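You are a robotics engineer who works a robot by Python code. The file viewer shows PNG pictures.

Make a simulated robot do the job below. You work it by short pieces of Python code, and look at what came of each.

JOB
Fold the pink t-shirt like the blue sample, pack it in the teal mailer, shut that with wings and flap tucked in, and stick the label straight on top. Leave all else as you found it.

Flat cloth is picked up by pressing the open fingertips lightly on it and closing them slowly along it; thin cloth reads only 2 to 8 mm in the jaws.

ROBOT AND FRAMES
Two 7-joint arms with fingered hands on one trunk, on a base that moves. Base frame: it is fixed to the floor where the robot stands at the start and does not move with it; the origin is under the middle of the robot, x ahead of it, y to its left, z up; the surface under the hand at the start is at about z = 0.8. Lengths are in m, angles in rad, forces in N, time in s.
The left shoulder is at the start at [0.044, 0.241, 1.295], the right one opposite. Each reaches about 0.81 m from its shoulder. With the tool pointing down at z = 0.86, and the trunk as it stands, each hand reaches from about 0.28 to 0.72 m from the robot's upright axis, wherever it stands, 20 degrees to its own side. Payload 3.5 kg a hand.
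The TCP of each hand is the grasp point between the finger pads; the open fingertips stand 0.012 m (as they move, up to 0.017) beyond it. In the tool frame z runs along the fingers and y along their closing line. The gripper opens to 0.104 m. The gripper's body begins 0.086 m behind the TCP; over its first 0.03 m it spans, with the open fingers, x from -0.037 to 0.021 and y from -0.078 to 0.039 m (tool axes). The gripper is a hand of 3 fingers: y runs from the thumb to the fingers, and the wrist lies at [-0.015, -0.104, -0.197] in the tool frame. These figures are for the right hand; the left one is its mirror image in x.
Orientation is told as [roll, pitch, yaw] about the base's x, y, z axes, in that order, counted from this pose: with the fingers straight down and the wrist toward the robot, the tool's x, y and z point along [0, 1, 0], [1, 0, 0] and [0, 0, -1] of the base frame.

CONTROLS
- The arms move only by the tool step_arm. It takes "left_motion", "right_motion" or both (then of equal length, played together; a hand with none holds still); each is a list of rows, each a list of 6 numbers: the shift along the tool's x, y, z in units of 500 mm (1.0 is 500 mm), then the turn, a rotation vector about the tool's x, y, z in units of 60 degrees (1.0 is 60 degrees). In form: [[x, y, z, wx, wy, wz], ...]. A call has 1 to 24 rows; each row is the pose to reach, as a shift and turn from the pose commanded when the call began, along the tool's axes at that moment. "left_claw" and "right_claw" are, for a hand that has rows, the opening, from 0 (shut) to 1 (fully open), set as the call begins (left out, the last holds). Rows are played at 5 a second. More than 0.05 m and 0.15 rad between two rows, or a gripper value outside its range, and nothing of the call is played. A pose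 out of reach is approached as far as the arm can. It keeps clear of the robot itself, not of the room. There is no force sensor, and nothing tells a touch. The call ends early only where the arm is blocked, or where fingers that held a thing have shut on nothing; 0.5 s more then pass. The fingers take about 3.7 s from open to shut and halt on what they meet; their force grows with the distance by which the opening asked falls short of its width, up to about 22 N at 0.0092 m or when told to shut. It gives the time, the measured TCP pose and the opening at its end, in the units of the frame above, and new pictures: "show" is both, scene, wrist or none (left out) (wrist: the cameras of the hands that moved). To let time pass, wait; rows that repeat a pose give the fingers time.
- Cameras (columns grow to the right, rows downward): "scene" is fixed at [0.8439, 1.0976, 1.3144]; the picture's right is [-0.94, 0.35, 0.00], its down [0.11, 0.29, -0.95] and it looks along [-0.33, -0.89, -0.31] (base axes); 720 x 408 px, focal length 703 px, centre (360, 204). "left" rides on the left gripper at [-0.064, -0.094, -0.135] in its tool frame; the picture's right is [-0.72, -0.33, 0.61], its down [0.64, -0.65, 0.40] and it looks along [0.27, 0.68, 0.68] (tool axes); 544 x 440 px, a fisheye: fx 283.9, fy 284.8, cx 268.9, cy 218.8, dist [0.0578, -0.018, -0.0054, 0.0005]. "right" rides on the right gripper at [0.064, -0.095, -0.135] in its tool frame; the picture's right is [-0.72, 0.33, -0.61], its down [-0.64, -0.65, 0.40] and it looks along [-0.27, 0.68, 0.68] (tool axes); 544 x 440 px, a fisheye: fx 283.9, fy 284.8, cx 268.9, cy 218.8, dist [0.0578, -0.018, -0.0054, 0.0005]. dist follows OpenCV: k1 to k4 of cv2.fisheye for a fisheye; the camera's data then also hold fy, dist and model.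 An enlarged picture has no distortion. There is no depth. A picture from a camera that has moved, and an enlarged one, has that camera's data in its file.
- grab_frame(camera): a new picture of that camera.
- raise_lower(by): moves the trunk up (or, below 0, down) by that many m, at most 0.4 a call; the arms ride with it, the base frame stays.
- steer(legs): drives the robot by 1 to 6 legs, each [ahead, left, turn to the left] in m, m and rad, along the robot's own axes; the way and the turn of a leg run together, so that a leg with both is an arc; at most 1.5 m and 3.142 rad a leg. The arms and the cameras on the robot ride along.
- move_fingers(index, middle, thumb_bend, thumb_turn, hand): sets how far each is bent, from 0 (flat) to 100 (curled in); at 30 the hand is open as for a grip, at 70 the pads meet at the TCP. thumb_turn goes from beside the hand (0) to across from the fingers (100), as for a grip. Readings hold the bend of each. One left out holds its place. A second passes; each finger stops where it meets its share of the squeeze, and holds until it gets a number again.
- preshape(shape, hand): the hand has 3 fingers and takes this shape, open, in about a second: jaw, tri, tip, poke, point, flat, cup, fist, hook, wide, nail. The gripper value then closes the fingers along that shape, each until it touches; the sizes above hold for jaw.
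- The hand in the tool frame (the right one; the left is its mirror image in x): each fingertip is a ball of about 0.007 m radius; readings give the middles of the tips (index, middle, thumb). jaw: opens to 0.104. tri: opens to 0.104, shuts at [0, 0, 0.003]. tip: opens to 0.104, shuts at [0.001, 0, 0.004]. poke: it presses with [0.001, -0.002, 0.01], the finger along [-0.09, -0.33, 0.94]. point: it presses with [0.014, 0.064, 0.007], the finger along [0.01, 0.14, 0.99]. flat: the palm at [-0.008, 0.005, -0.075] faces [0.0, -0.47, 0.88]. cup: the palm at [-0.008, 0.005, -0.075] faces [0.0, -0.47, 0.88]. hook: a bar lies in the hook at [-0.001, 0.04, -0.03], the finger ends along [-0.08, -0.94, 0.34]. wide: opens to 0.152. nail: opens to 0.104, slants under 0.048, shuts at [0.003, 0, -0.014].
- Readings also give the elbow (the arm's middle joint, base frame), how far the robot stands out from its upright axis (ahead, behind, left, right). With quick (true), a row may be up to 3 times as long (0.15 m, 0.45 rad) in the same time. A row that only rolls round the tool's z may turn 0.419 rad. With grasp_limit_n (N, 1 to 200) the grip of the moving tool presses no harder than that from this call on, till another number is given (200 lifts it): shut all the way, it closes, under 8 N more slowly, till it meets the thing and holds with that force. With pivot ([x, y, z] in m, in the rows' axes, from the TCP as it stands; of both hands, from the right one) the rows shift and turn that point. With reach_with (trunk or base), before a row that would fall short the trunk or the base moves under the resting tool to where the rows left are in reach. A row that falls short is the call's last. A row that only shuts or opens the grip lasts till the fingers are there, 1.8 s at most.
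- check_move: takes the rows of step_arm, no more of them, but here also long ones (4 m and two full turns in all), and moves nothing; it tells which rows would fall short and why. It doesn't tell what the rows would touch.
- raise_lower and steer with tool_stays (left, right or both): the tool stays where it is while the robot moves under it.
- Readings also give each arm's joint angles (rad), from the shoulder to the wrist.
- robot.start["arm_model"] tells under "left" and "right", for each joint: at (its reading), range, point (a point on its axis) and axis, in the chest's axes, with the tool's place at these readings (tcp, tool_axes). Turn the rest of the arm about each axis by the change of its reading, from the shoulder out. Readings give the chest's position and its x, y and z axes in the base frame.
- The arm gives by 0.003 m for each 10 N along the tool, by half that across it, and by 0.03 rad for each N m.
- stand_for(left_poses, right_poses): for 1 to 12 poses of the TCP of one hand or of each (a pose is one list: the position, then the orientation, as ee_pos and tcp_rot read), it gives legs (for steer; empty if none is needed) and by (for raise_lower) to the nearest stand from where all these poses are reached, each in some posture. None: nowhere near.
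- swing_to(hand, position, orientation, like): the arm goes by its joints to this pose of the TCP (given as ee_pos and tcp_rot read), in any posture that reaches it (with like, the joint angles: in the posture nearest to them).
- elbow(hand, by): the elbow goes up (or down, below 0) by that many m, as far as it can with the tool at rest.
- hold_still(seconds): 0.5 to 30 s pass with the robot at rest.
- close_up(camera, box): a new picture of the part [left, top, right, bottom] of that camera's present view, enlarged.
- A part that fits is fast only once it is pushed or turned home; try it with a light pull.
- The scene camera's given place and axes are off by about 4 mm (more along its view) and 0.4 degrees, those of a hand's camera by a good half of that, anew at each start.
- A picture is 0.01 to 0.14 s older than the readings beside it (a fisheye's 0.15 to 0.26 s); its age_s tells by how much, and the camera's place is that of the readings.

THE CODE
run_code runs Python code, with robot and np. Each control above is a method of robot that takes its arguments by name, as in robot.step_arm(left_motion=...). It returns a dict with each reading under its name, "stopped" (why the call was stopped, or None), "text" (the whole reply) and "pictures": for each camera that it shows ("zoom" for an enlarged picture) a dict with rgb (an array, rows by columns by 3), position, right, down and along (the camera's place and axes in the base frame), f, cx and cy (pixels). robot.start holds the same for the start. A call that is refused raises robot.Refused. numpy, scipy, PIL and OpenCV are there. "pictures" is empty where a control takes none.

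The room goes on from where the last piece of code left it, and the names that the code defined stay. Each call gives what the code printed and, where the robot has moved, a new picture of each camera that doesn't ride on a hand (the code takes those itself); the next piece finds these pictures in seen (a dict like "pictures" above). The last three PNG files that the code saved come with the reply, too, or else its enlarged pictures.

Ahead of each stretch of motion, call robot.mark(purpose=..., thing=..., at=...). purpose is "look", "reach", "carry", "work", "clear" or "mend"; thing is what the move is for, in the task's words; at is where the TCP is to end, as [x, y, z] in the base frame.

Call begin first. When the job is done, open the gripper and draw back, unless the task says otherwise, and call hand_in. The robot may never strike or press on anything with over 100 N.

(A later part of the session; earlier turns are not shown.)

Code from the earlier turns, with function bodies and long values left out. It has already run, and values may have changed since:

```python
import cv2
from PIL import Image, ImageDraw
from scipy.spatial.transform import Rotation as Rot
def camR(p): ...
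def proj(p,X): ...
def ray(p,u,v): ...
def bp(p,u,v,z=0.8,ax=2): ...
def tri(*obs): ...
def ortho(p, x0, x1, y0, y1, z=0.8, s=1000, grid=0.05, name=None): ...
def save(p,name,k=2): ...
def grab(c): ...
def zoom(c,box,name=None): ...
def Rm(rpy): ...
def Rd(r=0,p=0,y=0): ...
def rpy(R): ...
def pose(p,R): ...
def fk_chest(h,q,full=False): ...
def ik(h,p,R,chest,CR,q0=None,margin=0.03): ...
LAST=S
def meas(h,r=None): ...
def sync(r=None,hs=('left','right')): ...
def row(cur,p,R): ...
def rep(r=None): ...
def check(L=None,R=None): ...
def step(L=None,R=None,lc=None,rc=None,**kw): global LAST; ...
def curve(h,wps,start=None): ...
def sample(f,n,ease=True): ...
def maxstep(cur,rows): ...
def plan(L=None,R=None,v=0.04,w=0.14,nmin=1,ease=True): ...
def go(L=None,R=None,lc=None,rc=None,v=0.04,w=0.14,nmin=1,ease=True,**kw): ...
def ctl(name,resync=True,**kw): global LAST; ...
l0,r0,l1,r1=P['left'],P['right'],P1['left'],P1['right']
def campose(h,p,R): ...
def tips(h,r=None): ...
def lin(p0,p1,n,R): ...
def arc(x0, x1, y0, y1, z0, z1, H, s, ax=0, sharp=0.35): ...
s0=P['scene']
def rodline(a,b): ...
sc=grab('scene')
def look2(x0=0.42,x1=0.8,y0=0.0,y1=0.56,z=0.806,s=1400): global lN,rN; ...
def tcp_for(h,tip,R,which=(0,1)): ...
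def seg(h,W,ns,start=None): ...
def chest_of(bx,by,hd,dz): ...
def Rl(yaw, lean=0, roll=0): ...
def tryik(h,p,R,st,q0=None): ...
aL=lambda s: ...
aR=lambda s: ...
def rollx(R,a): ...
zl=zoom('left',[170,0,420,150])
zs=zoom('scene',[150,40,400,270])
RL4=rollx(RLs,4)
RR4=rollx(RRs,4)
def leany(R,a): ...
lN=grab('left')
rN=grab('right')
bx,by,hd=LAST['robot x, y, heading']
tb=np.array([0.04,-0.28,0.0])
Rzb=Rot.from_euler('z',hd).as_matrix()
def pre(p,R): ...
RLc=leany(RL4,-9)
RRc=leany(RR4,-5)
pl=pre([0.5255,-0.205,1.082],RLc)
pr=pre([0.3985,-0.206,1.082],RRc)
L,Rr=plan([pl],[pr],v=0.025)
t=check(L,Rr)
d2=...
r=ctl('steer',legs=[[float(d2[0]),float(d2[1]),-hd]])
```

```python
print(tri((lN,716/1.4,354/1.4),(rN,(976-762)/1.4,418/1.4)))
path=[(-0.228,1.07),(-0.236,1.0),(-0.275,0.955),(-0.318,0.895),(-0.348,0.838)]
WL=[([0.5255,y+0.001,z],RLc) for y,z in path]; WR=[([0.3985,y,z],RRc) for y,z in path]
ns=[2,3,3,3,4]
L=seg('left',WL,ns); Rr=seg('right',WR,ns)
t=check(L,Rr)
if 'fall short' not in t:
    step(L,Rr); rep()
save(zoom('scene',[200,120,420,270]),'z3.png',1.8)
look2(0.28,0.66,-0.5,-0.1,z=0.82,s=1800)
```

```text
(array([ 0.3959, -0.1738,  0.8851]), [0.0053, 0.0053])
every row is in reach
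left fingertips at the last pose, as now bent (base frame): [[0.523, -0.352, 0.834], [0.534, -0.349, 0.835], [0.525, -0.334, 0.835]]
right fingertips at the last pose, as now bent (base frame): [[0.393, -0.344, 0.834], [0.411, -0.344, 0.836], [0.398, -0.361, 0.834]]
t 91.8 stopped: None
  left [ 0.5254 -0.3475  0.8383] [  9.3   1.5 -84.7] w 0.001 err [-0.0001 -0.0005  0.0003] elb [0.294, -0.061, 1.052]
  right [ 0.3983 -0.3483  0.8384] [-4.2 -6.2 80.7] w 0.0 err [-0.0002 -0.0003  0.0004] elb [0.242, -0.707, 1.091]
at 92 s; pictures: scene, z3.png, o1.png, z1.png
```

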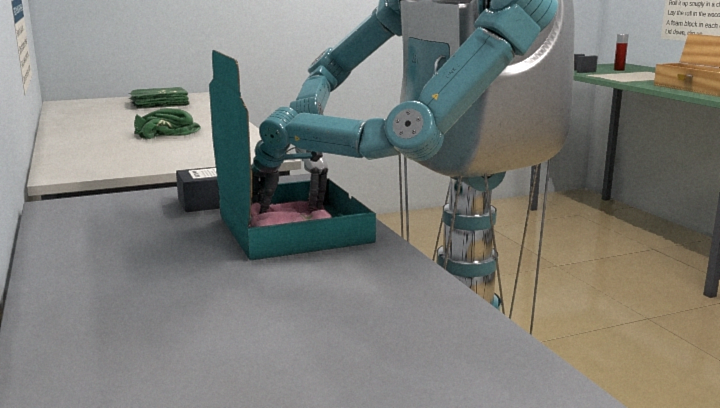

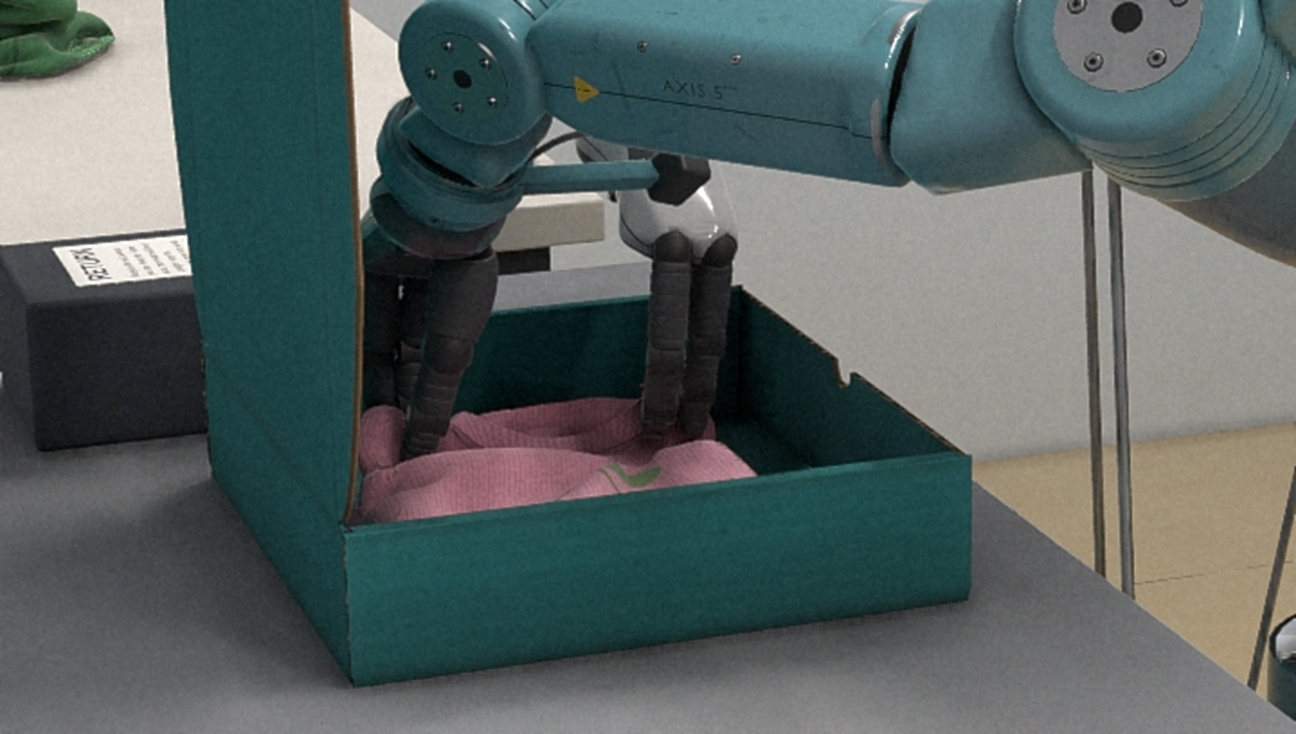

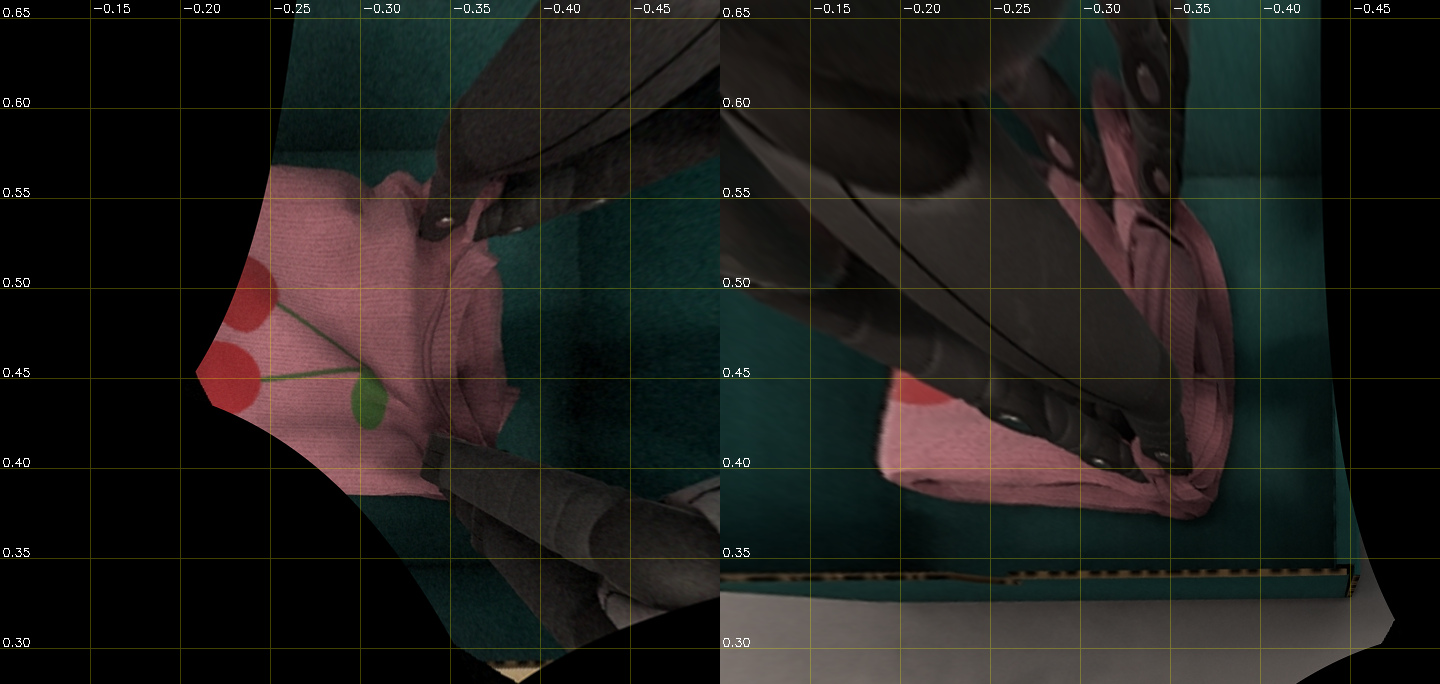

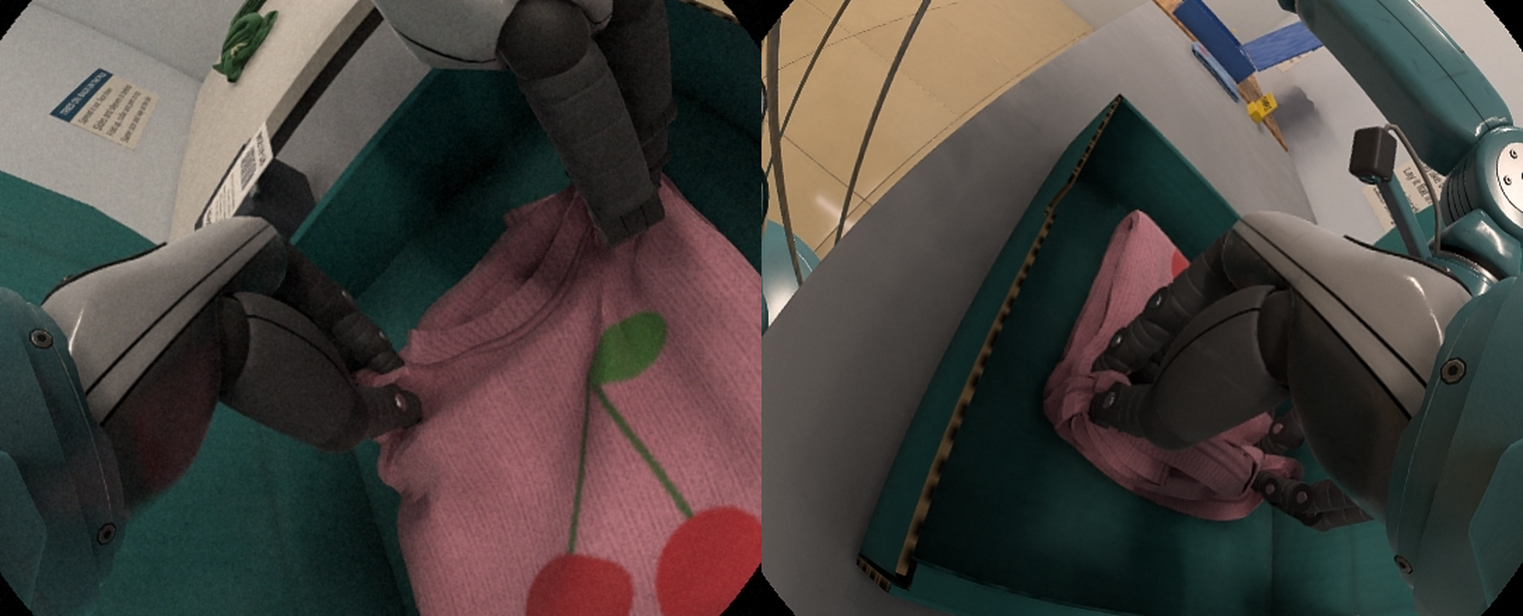

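```python
L=seg('left',[([0.524,-0.358,0.828],RLc)],[3]); Rr=seg('right',[([0.397,-0.359,0.828],RRc)],[3])
step(L,Rr); rep()
robot.mark(purpose='clear',thing='folded pink t-shirt',at=[0.50,-0.33,0.96])
WL=[([0.524,-0.370,0.828],RLc),([0.524,-0.372,0.845],RLc),([0.520,-0.365,0.89],RLc),([0.505,-0.31,0.96],Rd(0,-5,-75))]
WR=[([0.397,-0.372,0.828],RRc),([0.397,-0.376,0.845],RRc),([0.397,-0.378,0.89],RRc),([0.39,-0.40,0.96],Rd(0,-5,65))]
ns=[6,2,2,4]
L=seg('left',WL,ns); Rr=seg('right',WR,ns)
t=check(L,Rr)
if 'fall short' not in t:
    step(L,Rr,0.36,0.36); rep()
save(zoom('scene',[200,120,420,270]),'z3.png',1.8)
look2(0.28,0.66,-0.5,-0.1,z=0.825,s=1800)
```

```text
t 93.1 stopped: None
  left [ 0.5239 -0.3578  0.8288] [  9.3   1.6 -84.7] w 0.001 err [-0.0001  0.0002  0.0008] elb [0.293, -0.071, 1.053]
  right [ 0.3975 -0.3591  0.8292] [-4.3 -6.2 80.7] w 0.0 err [ 0.0005 -0.0001  0.0012] elb [0.237, -0.712, 1.093]
every row is in reach
left fingertips at the last pose, as now bent (base frame): [[0.504, -0.316, 0.958], [0.514, -0.311, 0.956], [0.502, -0.297, 0.956]]
right fingertips at the last pose, as now bent (base frame): [[0.385, -0.395, 0.957], [0.403, -0.399, 0.957], [0.386, -0.412, 0.956]]
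t 96.7 stopped: None
  left [ 0.5048 -0.3097  0.9599] [  0.1  -4.9 -75. ] w 0.0386 err [-0.0002  0.0003 -0.0001] elb [0.31, 0.015, 1.074]
  right [ 0.3902 -0.3999  0.9607] [-0.2 -5.  64.8] w 0.039 err [0.0002 0.0001 0.0007] elb [0.222, -0.764, 1.153]
at 97 s; pictures: scene, z3.png, o1.png, z1.png
```

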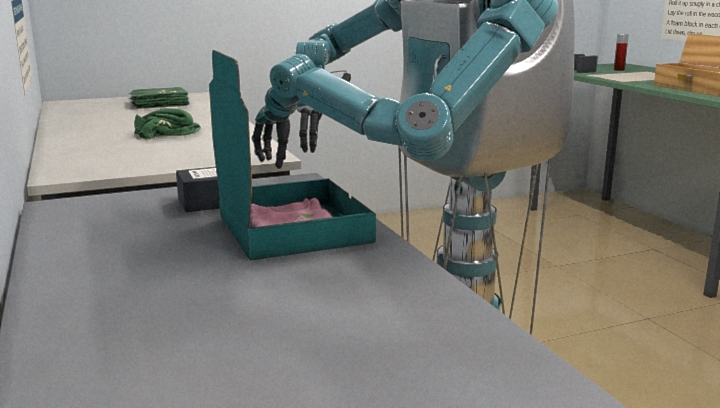

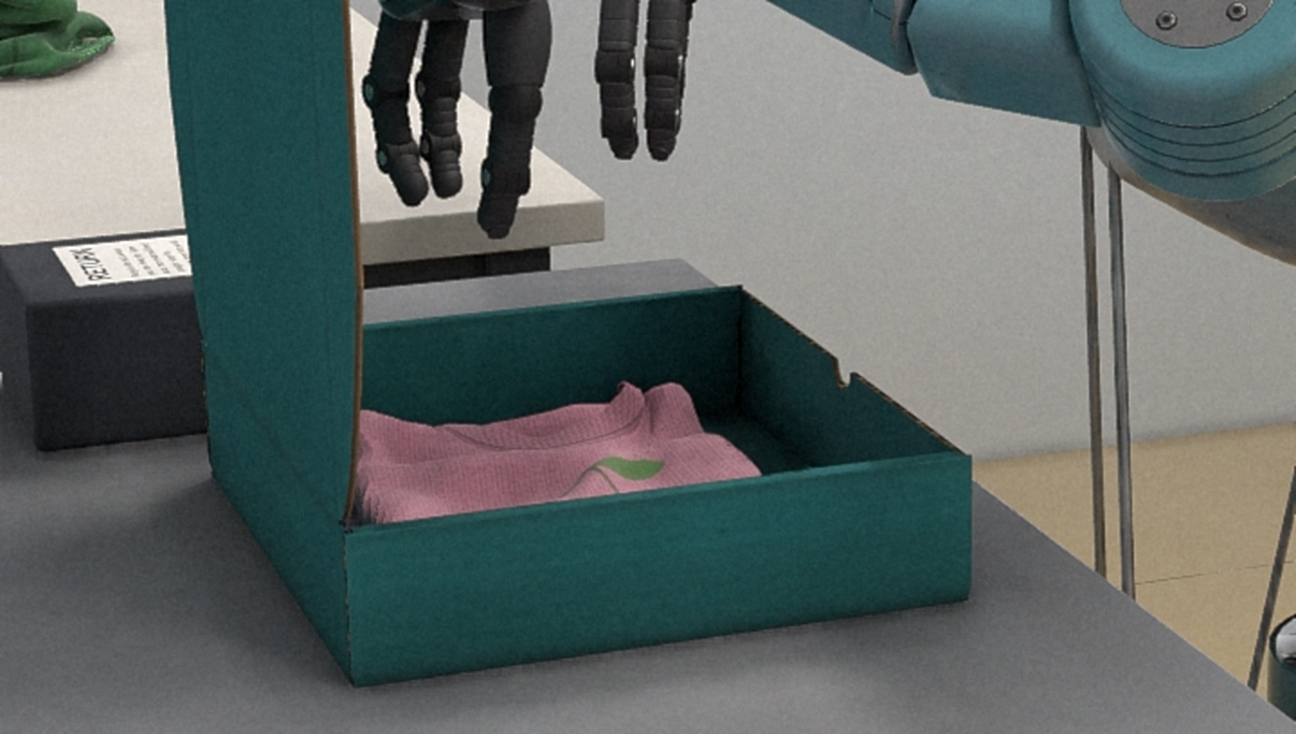

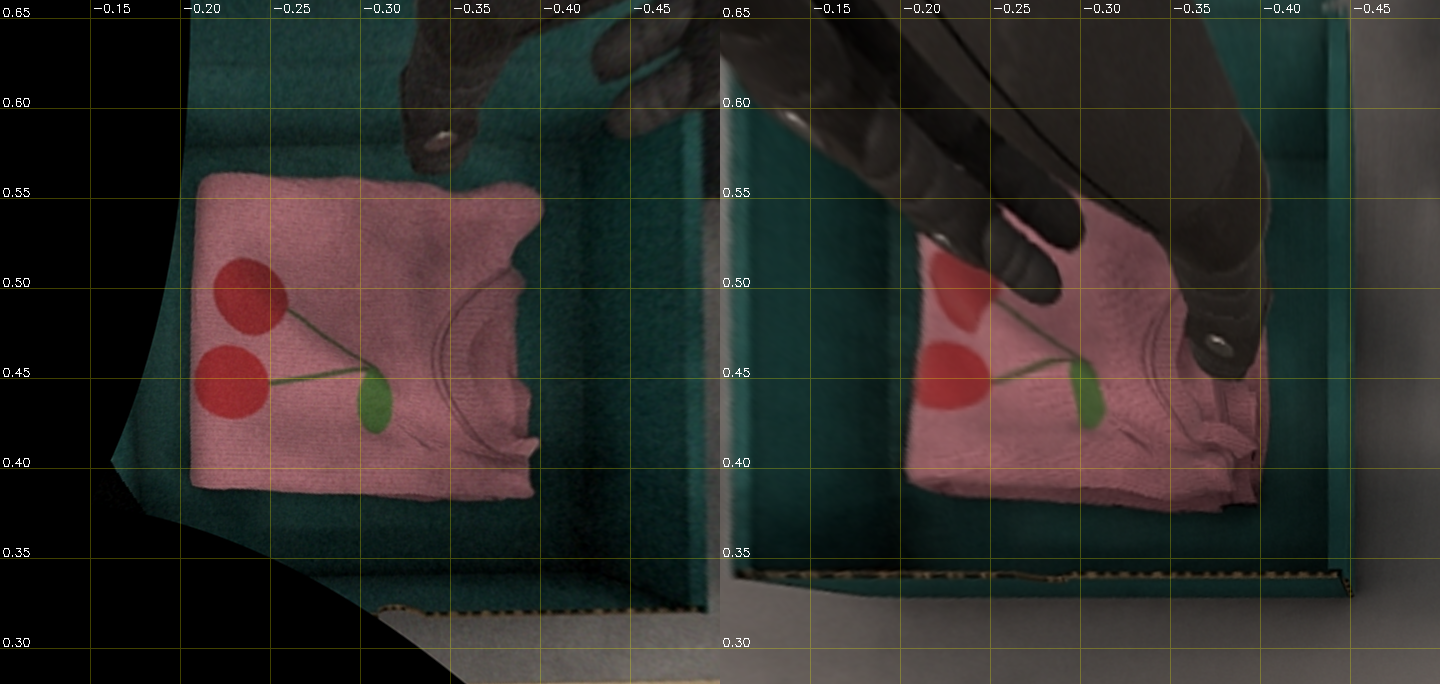

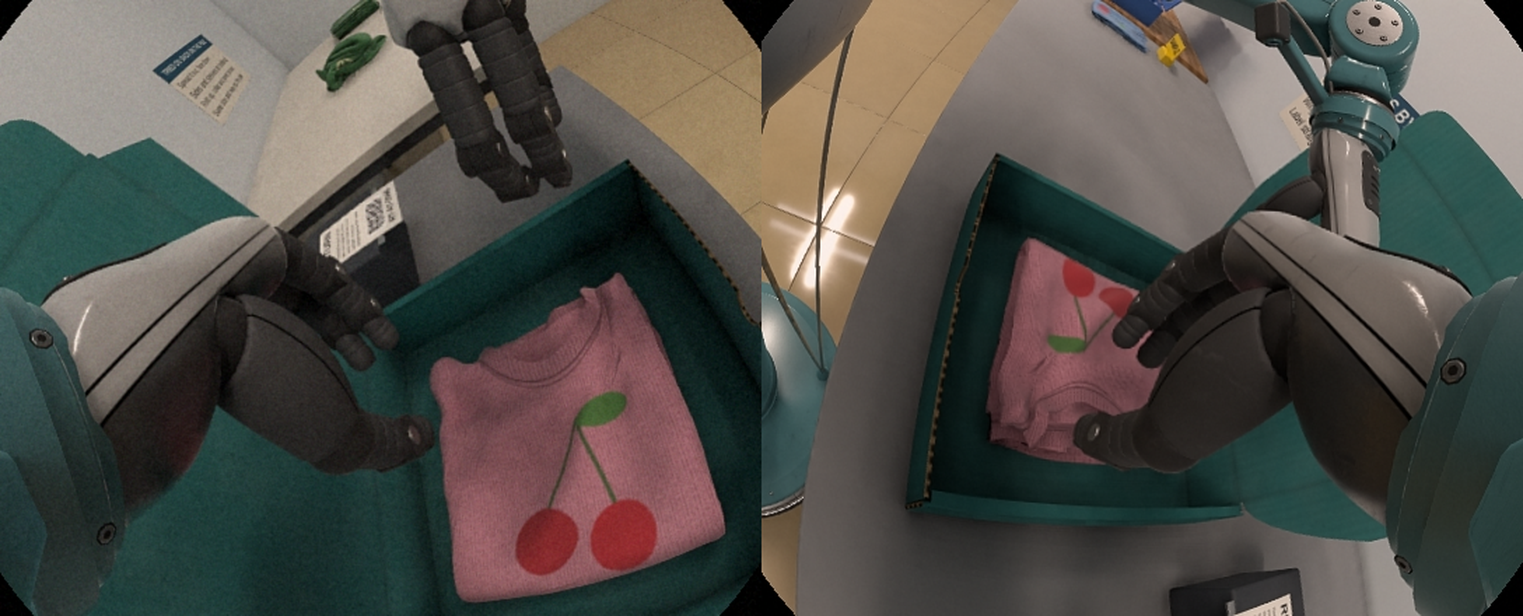

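```python
za=zoom('left',[295,175,490,330]); zb=zoom('right',[150,220,290,345]); zc=zoom('scene',[240,185,340,230])
save(za,'z1.png',2); save(zb,'z2.png',2); save(zc,'z3.png',1.8)
```

```text
at 97 s; pictures: z1.png, z2.png, z3.png
```

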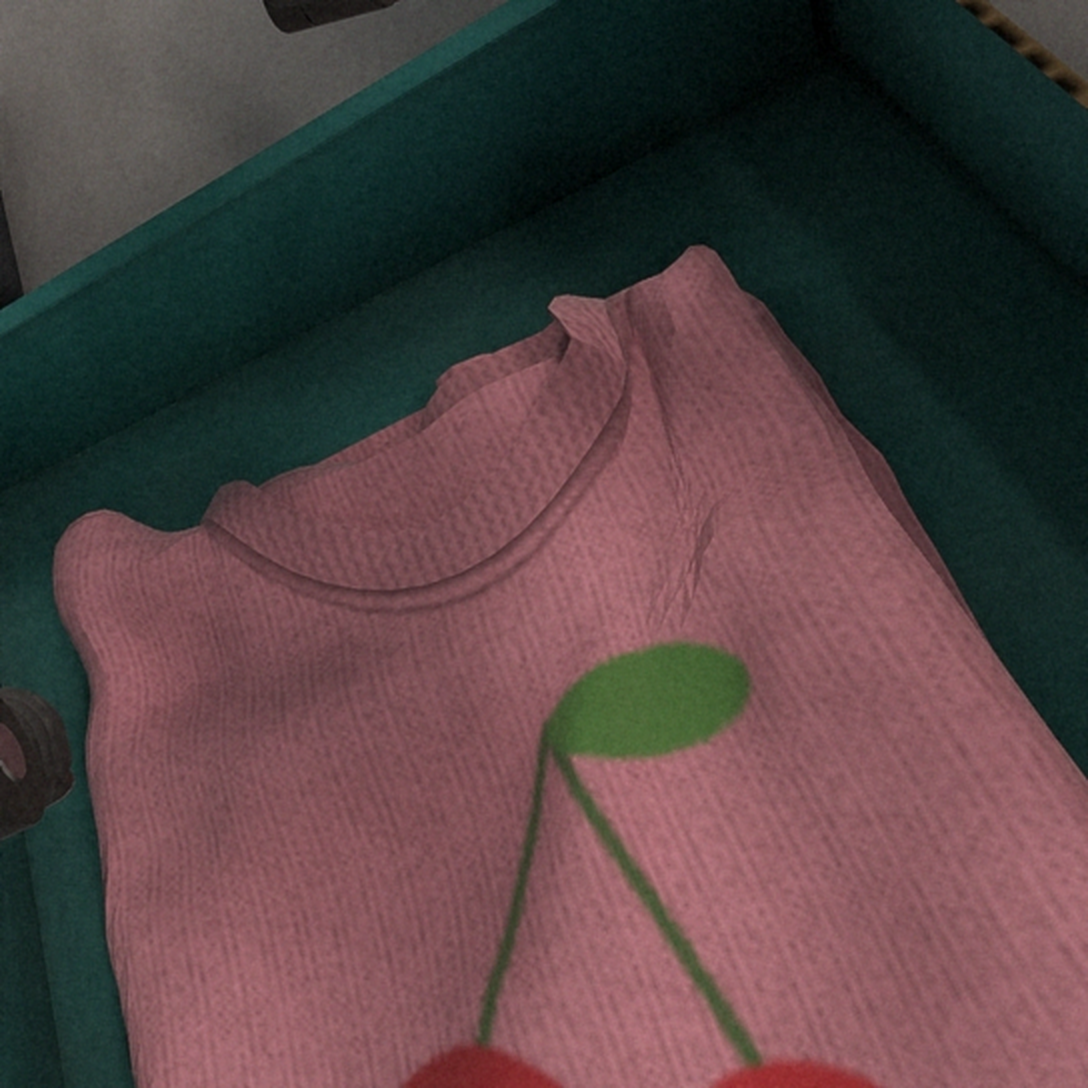

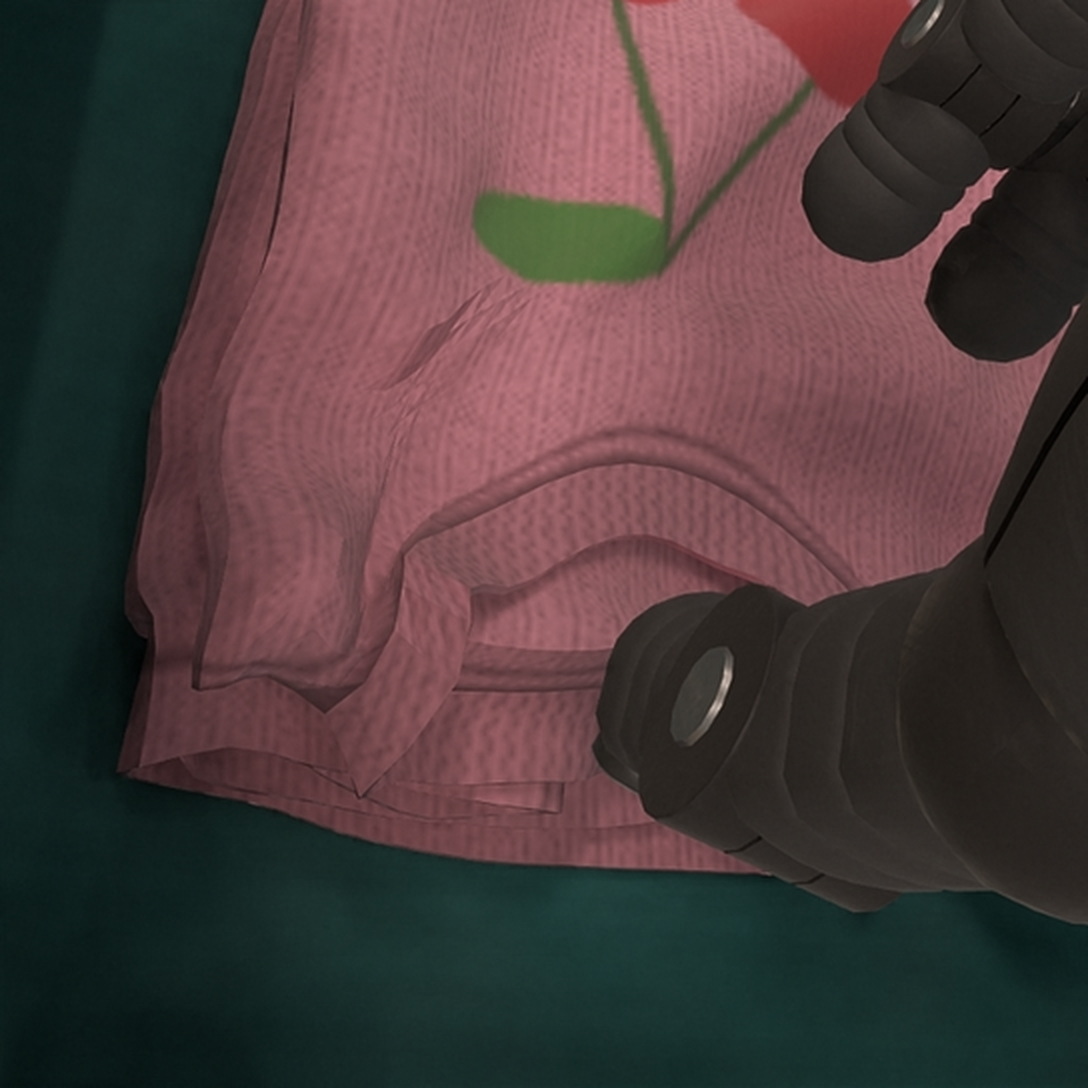

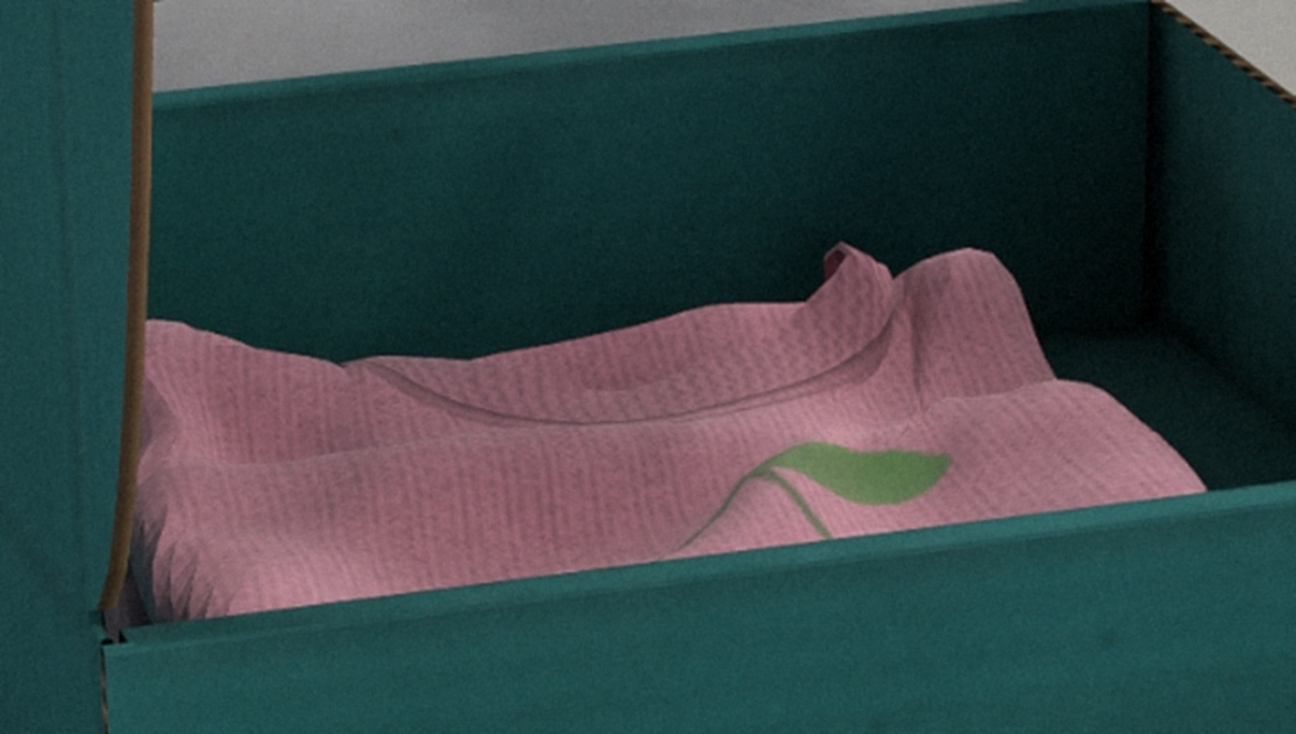

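```python
print('near shoulder',tri((za,700/2,246/2),(zb,195/2,688/2)))
print('near collar tip',tri((za,553/2,297/2),(zb,360/2,796/2)))
print('stem',tri((za,552/2,738/2),(zb,665/2,262/2)))
print('leaf tip',tri((za,750/2,682/2),(zb,475/2,205/2)))
print('neck seam mid',tri((za,440/2,597/2),(zb,650/2,432/2)))
print('hem near',bp(zb,120/2,772/2,0.806).round(3),'hem mid',bp(zb,620/2,868/2,0.806).round(3))
print('fold near corner',tri((lN,723/1.4,535/1.4),(rN,(1029-762)/1.4,238/1.4)))
print('cherry near',tri((lN,623/1.4,535/1.4),(rN,(1078-762)/1.4,277/1.4)))
for z in (0.82,0.83,0.84): print(z,'far shoulder',bp(za,100/2,510/2,z).round(3),'far collar',bp(za,238/2,482/2,z).round(3),'fold far',bp(lN,462/1.4,598/1.4,z).round(3))
```

```text
near shoulder (array([ 0.3853, -0.3899,  0.8323]), [0.0011, 0.0011])
near collar tip (array([ 0.4136, -0.3989,  0.8246]), [0.0017, 0.0017])
stem (array([ 0.4554, -0.3059,  0.83  ]), [0.001, 0.001])
leaf tip (array([ 0.4202, -0.3052,  0.8283]), [0.0003, 0.0003])
neck seam mid (array([ 0.4599, -0.3381,  0.8282]), [0.0044, 0.0044])
hem near [ 0.386 -0.394  0.806] hem mid [ 0.466 -0.4    0.806]
fold near corner (array([ 0.3922, -0.2064,  0.8263]), [0.0001, 0.0001])
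cherry near (array([ 0.4479, -0.2288,  0.8273]), [0.0002, 0.0002])
0.82 far shoulder [ 0.542 -0.404  0.82 ] far collar [ 0.501 -0.393  0.82 ] fold far [ 0.563 -0.213  0.82 ]
0.83 far shoulder [ 0.537 -0.397  0.83 ] far collar [ 0.498 -0.387  0.83 ] fold far [ 0.558 -0.213  0.83 ]
0.84 far shoulder [ 0.532 -0.39   0.84 ] far collar [ 0.495 -0.38   0.84 ] fold far [ 0.552 -0.214  0.84 ]
at 97 s; pictures: none, as the robot has not moved
```

```python
def plane_view(p,O,U,V,ur,vr,s=2000,grid=0.02):
    # U to the right, V up
    us=ur[0]+np.arange(int((ur[1]-ur[0])*s))/s; vs=vr[1]-np.arange(int((vr[1]-vr[0])*s))/s
    Vv,Uu=np.meshgrid(vs,us,indexing='ij')
    X=np.array(O)+Uu[...,None]*np.array(U)+Vv[...,None]*np.array(V)
    uv=proj(p,X).astype(np.float32)
    im=np.ascontiguousarray(cv2.remap(p['rgb'],uv[...,0]-0.5,uv[...,1]-0.5,cv2.INTER_CUBIC))
    im=np.clip(255*(im/255.)**0.7,0,255).astype(np.uint8)
    ov=im.copy()
    for v in np.arange(np.ceil(vr[0]/grid)*grid,vr[1],grid):
        r=int(round((vr[1]-v)*s)); cv2.line(ov,(0,r),(im.shape[1],r),(255,255,0),1)
        for q in (im,ov): cv2.putText(q,f'{v:.2f}',(2,r-2),0,0.35,(255,255,255),1)
    for u in np.arange(np.ceil(ur[0]/grid)*grid,ur[1],grid):
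        c=int(round((u-ur[0])*s)); cv2.line(ov,(c,0),(c,im.shape[0]),(255,255,0),1)
        for q in (im,ov): cv2.putText(q,f'{u:.2f}',(c+2,12),0,0.35,(255,255,255),1)
    return cv2.addWeighted(im,0.82,ov,0.18,0)
print('wing R top outer',tri((lN,151/1.4,138/1.4),(s0,419/2,172/2)))
O=[0.594,0,0.866]; U=[0,-1,0]; V=[np.sin(0.03),0,np.cos(0.03)]
a=plane_view(r0,O,U,V,(0.08,0.53),(-0.02,0.35),1700); b=plane_view(lN,O,U,V,(0.08,0.53),(-0.02,0.35),1700)
Image.fromarray(np.hstack([a,b])).save('o1.png')
a=plane_view(rN,O,U,V,(0.08,0.53),(-0.02,0.35),1700); b=plane_view(zs,O,U,V,(0.08,0.53),(-0.02,0.35),1700)
Image.fromarray(np.hstack([a,b])).save('o2.png')
```

```text
wing R top outer (array([ 0.6078, -0.5024,  1.0864]), [0.0105, 0.0105])
at 97 s; pictures: o1.png, o2.png
```

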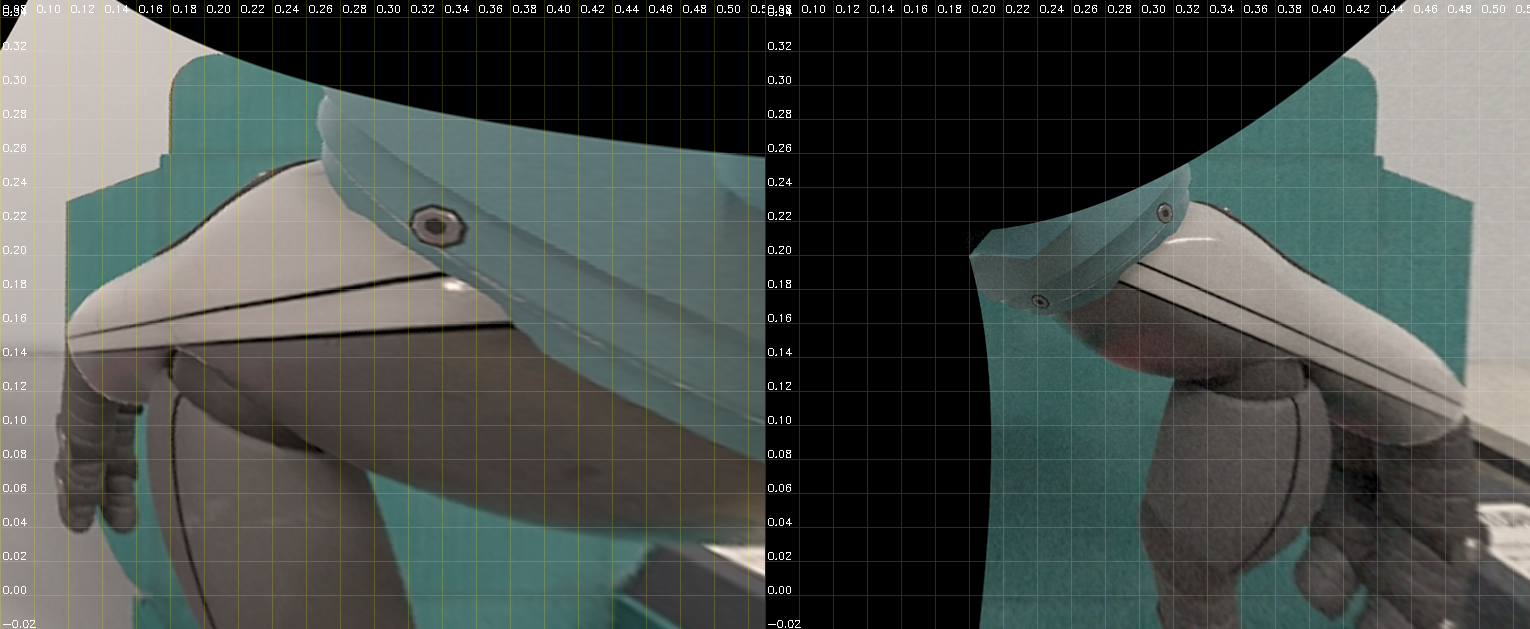

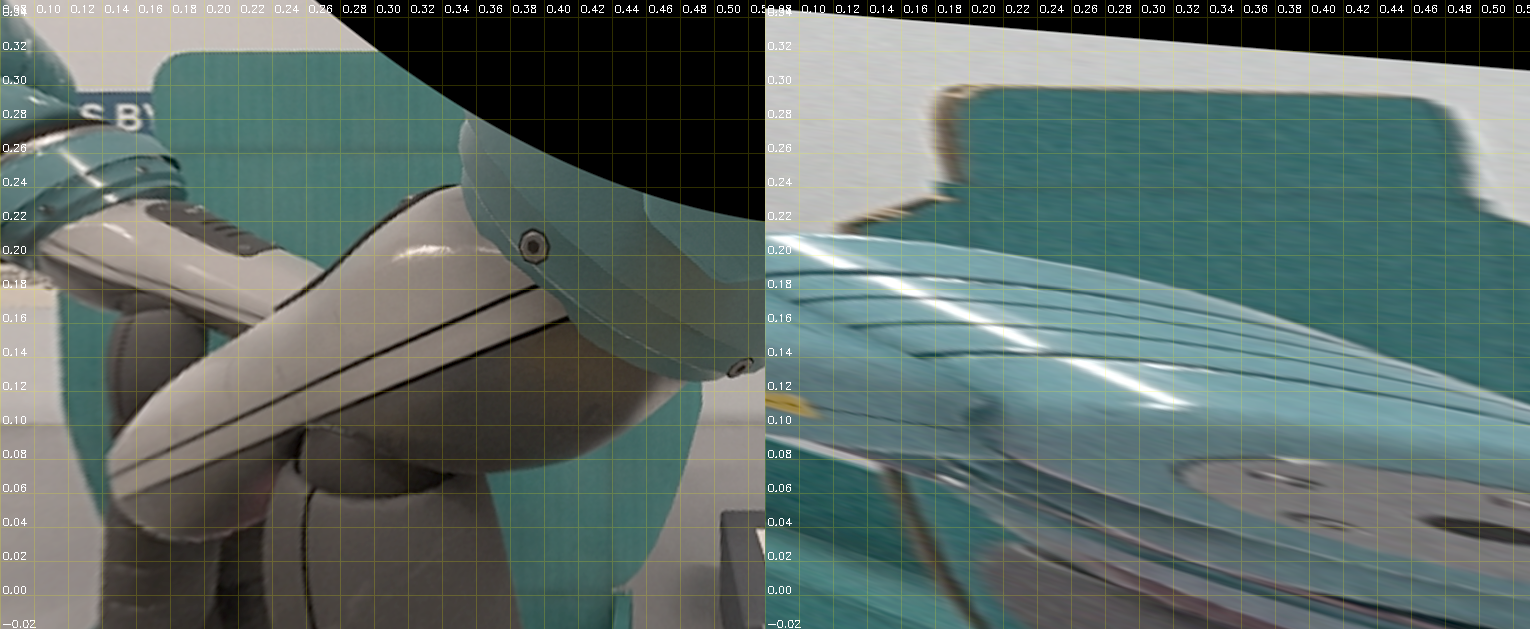

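```python
for u,v in ((5,85),(200,345),(400,600)): print(bp(zl,u/2,v/2,-0.116,1).round(4))
print('lid R shoulder',tri((lN,98/1.4,158/1.4),(zs,501/2,128/2)))
def hinge_pt(v,n,th,y):   # point on lid: v from hinge, n toward inside; th lid angle in degrees (0 shut, 90 upright)
    t=np.radians(th); return np.array([HX-v*np.cos(t)-n*np.sin(t),y,HZ+v*np.sin(t)-n*np.cos(t)])
HX,HZ=0.5945,0.866; LL=0.259; YC=-0.305; TH0=91.7
def flap_pt(rho,off,psi,th,y):  # off: toward the flap's outer side
    a=np.radians(psi); return hinge_pt(LL+rho*np.cos(a)-off*np.sin(a),rho*np.sin(a)+off*np.cos(a)*-1*1+0,th,y) if False else hinge_pt(LL+rho*np.cos(a)+off*np.sin(a),rho*np.sin(a)-off*np.cos(a),th,y)
def flap_pose(psi,th=TH0,y=-0.335,rho=0.046):
    pit=-np.interp(psi,[0,40,125],[10,48,108]); R=Rd(0,pit,0)
    return flap_pt(rho,0,psi,th,y)-R@np.array([0,0,0.0035]),R
for ps in (0,40,80,125):
    p,R=flap_pose(ps); print(ps,p.round(3),(p+R@np.array([-0.015,-0.104,-0.197])).round(3))
p0,Rf=flap_pose(0)
hov=(p0+np.array([-0.006,0,0.045]),Rf)
check(R=[([0.42,-0.40,1.10],Rd(0,-8,35)),([0.53,-0.35,1.22],Rd(0,-10,5)),hov]+[flap_pose(a) for a in (0,20,40,60,80,100,125)])
```

```text
[ 0.5912 -0.116   1.059 ]
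[ 0.5922 -0.116   1.0136]
[ 0.592  -0.116   0.9476]
lid R shoulder (array([ 0.6069, -0.4473,  1.1115]), [0.0067, 0.0067])
0 [ 0.603 -0.335  1.174] [ 0.466 -0.35   1.35 ]
40 [ 0.571 -0.335  1.163] [ 0.355 -0.35   1.218]
80 [ 0.554 -0.335  1.135] [ 0.338 -0.35   1.081]
125 [ 0.56  -0.335  1.099] [ 0.405 -0.35   0.939]
every row is in reach
right fingertips at the last pose, as now bent (base frame): [[0.556, -0.329, 1.125], [0.555, -0.346, 1.125], [0.572, -0.335, 1.074]]
at 97 s; pictures: scene
```

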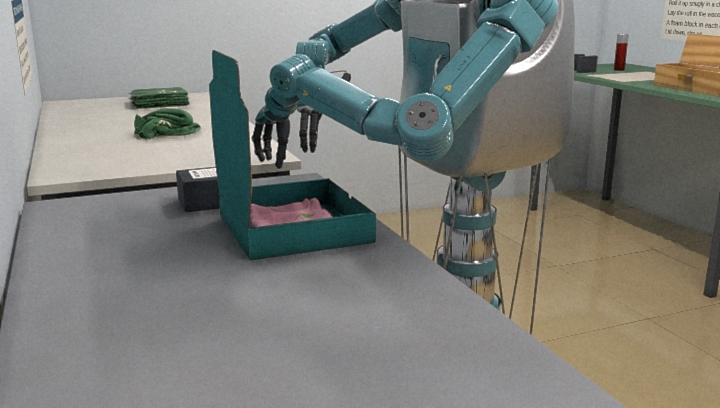

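```python
HX=0.594; TH0=90.0
p0,Rf=flap_pose(0); hov=(p0+np.array([-0.005,0,0.04]),Rf)
RWL=Rl(0,0,-55)
L,Rr=plan([([0.48,-0.17,1.02],Rl(-42,0,-18)),([0.53,-0.055,1.07],Rl(-10,0,-45)),([0.593,-0.075,1.085],RWL)],[([0.44,-0.39,1.12],Rd(0,-8,35)),([0.525,-0.35,1.215],Rd(0,-10,8)),hov],v=0.04)
print(len(L)); t=check(L,Rr)
if 'fall short' not in t:
    robot.mark(purpose='reach',thing='teal mailer, flap',at=[float(v) for v in hov[0]])
    step(L,Rr,0.3,0.3); rep()
lN=grab('left'); rN=grab('right');save(np.hstack([lN['rgb'],rN['rgb']]),'z1.png',1.4)
save(zoom('scene',[130,0,450,200]),'z3.png',1.8)
```

```text
15
every row is in reach
left fingertips at the last pose, as now bent (base frame): [[0.619, -0.081, 1.088], [0.619, -0.072, 1.074], [0.566, -0.077, 1.083]]
right fingertips at the last pose, as now bent (base frame): [[0.624, -0.329, 1.215], [0.623, -0.346, 1.216], [0.571, -0.335, 1.207]]
t 100.4 stopped: None
  left [ 0.5931 -0.0758  1.0851] [-55.    0.1   0.2] w 0.03 err [ 0.0001 -0.0008  0.0001] elb [0.234, 0.143, 1.08]
  right [ 0.5975 -0.3353  1.215 ] [ -0.2 -10.1   0.3] w 0.03 err [ 0.0001 -0.0003  0.0007] elb [0.384, -0.594, 1.2759]
at 100 s; pictures: scene, z1.png, z3.png
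```

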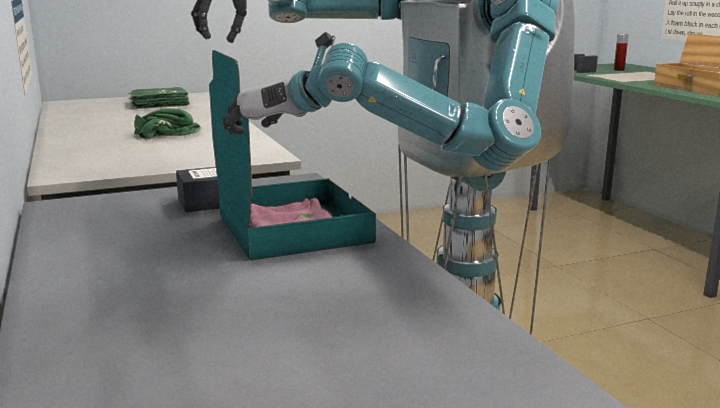

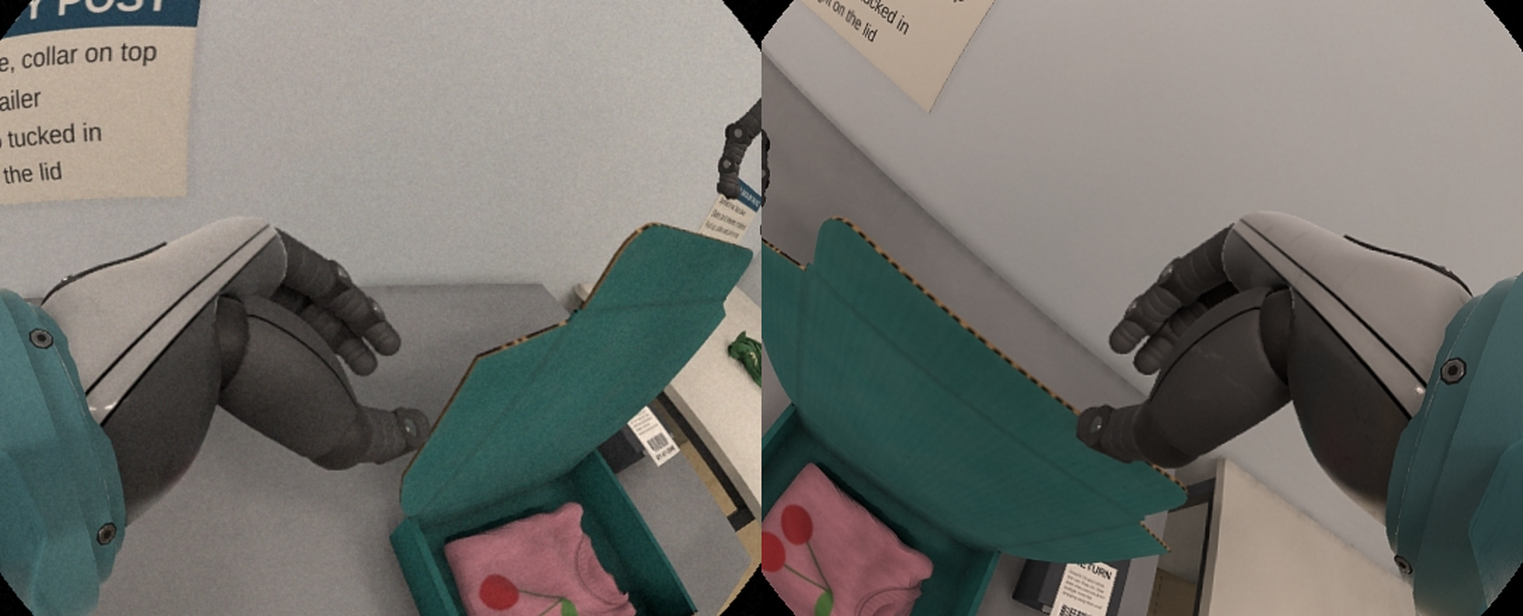

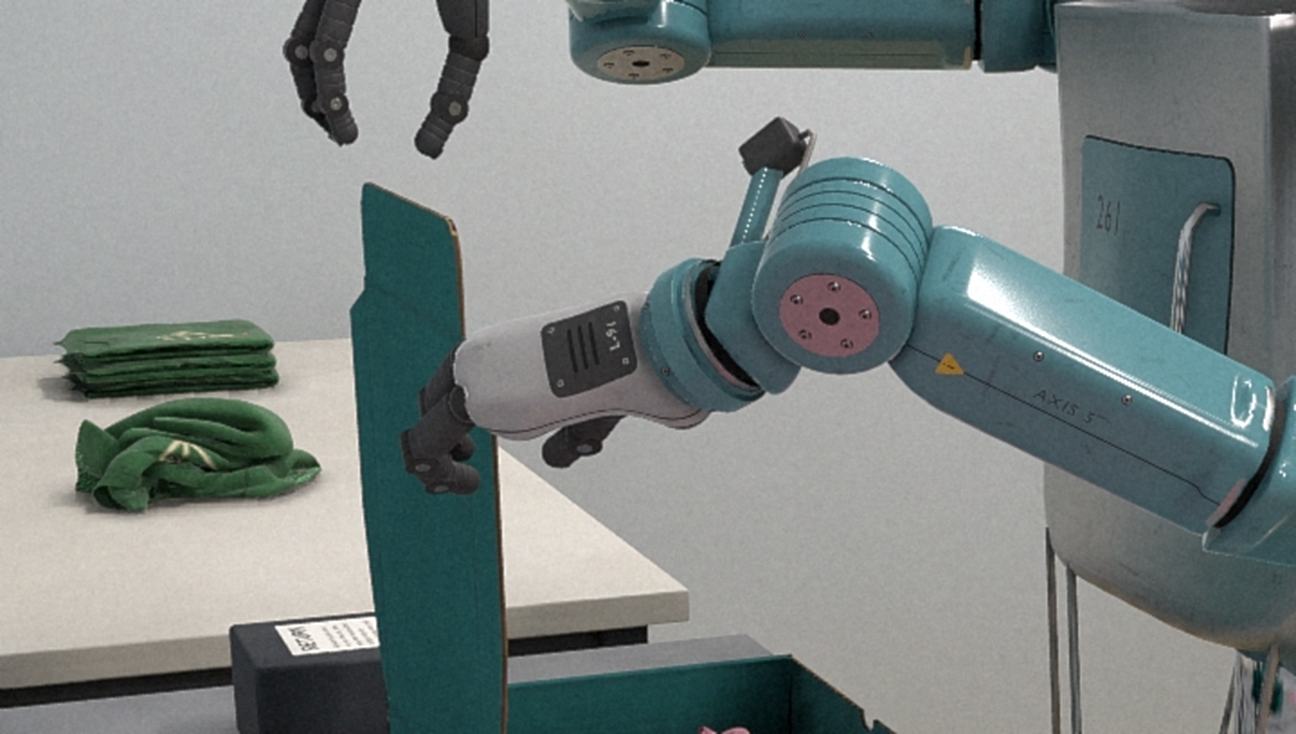

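```python
zL=zoom('left',[270,130,544,400]); zR=zoom('right',[0,130,320,440])
lidL,lidR=lN,rN
for xx,nm in ((0.5925,'o1.png'),):
    O=[xx,0,0.866]; V=[0,0,1]
    a=plane_view(zL,O,U,V,(0.09,0.52),(-0.02,0.34),1800); b=plane_view(zR,O,U,V,(0.09,0.52),(-0.02,0.34),1800)
    Image.fromarray(np.hstack([a,b])).save(nm)
print('wingL top outer',tri((lN,476/1.4,357/1.4),(r0,828/2,209/2)))
print('lid top L',tri((lN,578/1.4,313/1.4),(r0,948/2,277/2),(rN,(812-762)/1.4,264/1.4)))
print('wingR top outer',tri((rN,(1171-762)/1.4,551/1.4),(lN,716/1.4,327/1.4)))
```

```text
wingL top outer (array([ 0.5925, -0.1162,  1.0984]), [0.0002, 0.0002])
lid top L (array([ 0.5944, -0.1714,  1.1242]), [0.0026, 0.0013, 0.0019])
wingR top outer (array([ 0.606 , -0.5104,  1.0734]), [0.0041, 0.0041])
at 100 s; pictures: o1.png
```

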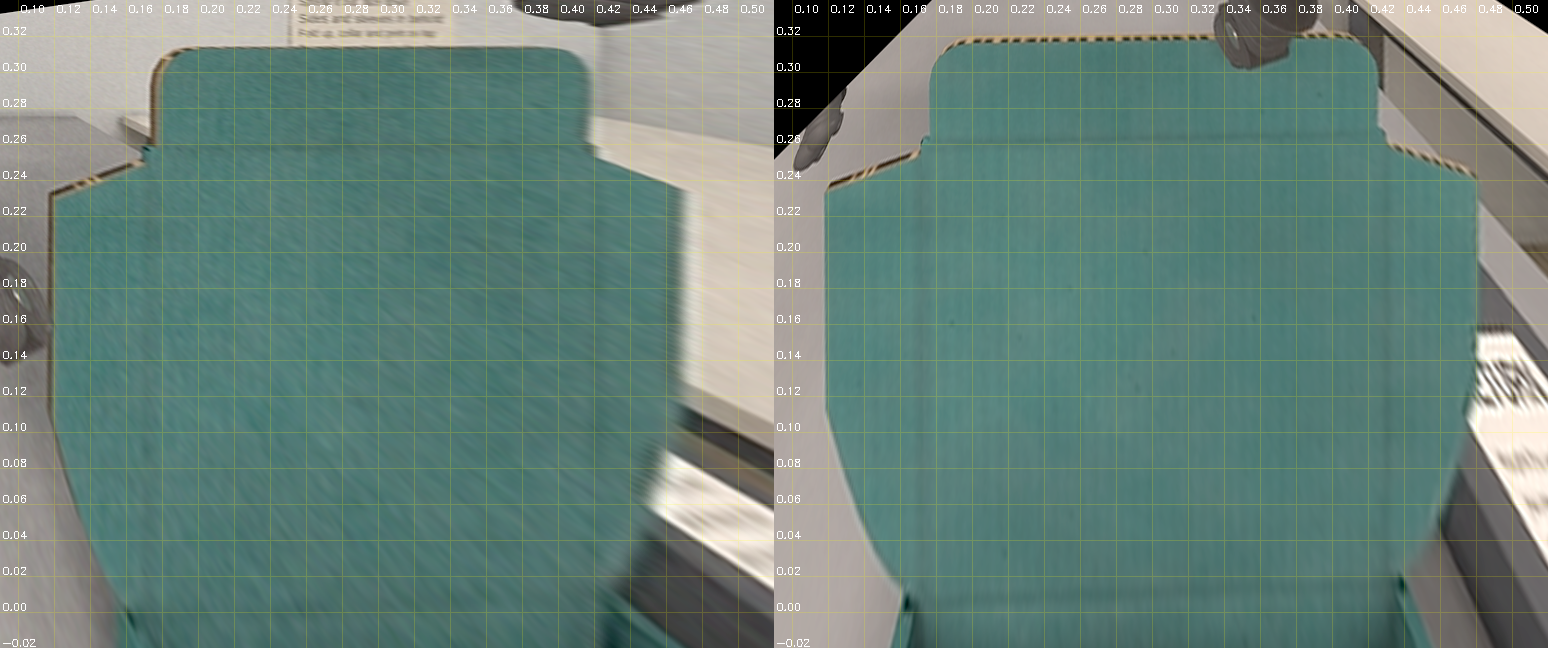

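```python
def pv(p,px,py):
    X=np.array([0.5925,-(0.09+px/1800),0.866+0.34-py/1800]); u,v=proj(p,X); return (p,u,v)
for nm,a,b in (('wingL',(53,197),(826,191)),('wingR',(686,191),(1478,180)),('creaseL',(156,146),(930,143)),('creaseR',(589,146),(1378,133)),('wingL bend',(51,410),(826,410)),('wingR notch',(596,157),(1388,148)),('wingL notch',(145,164),(919,156))):
    print(nm,tri(pv(zL,*a),pv(zR,b[0]-774,b[1])))
for xx in (0.594,0.596,0.598):
    p,u,v=pv(zR,1200-774,40); print(xx,bp(p,u,v,xx,0).round(4)); p,u,v=pv(zL,420,49); print('   ',bp(p,u,v,xx,0).round(4))
```

```text
wingL (array([ 0.5924, -0.1182,  1.0981]), [0.0009, 0.0009])
wingR (array([ 0.5971, -0.4909,  1.0952]), [0.0006, 0.0006])
creaseL (array([ 0.5927, -0.1763,  1.1253]), [0.0004, 0.0004])
creaseR (array([ 0.5971, -0.4333,  1.1217]), [0.001, 0.001])
wingL bend (array([ 0.5927, -0.1187,  0.9776]), [0.0, 0.0])
wingR notch (array([ 0.5966, -0.4376,  1.1151]), [0.0004, 0.0004])
wingL notch (array([ 0.593 , -0.1695,  1.116 ]), [0.0011, 0.0011])
0.594 [ 0.594  -0.3274  1.1818]
    [ 0.594  -0.3285  1.1782]
0.596 [ 0.596  -0.3284  1.1791]
    [ 0.596  -0.3353  1.1774]
0.598 [ 0.598  -0.3294  1.1764]
    [ 0.598  -0.3421  1.1766]
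at 100 s; pictures: none, as the robot has not moved
```

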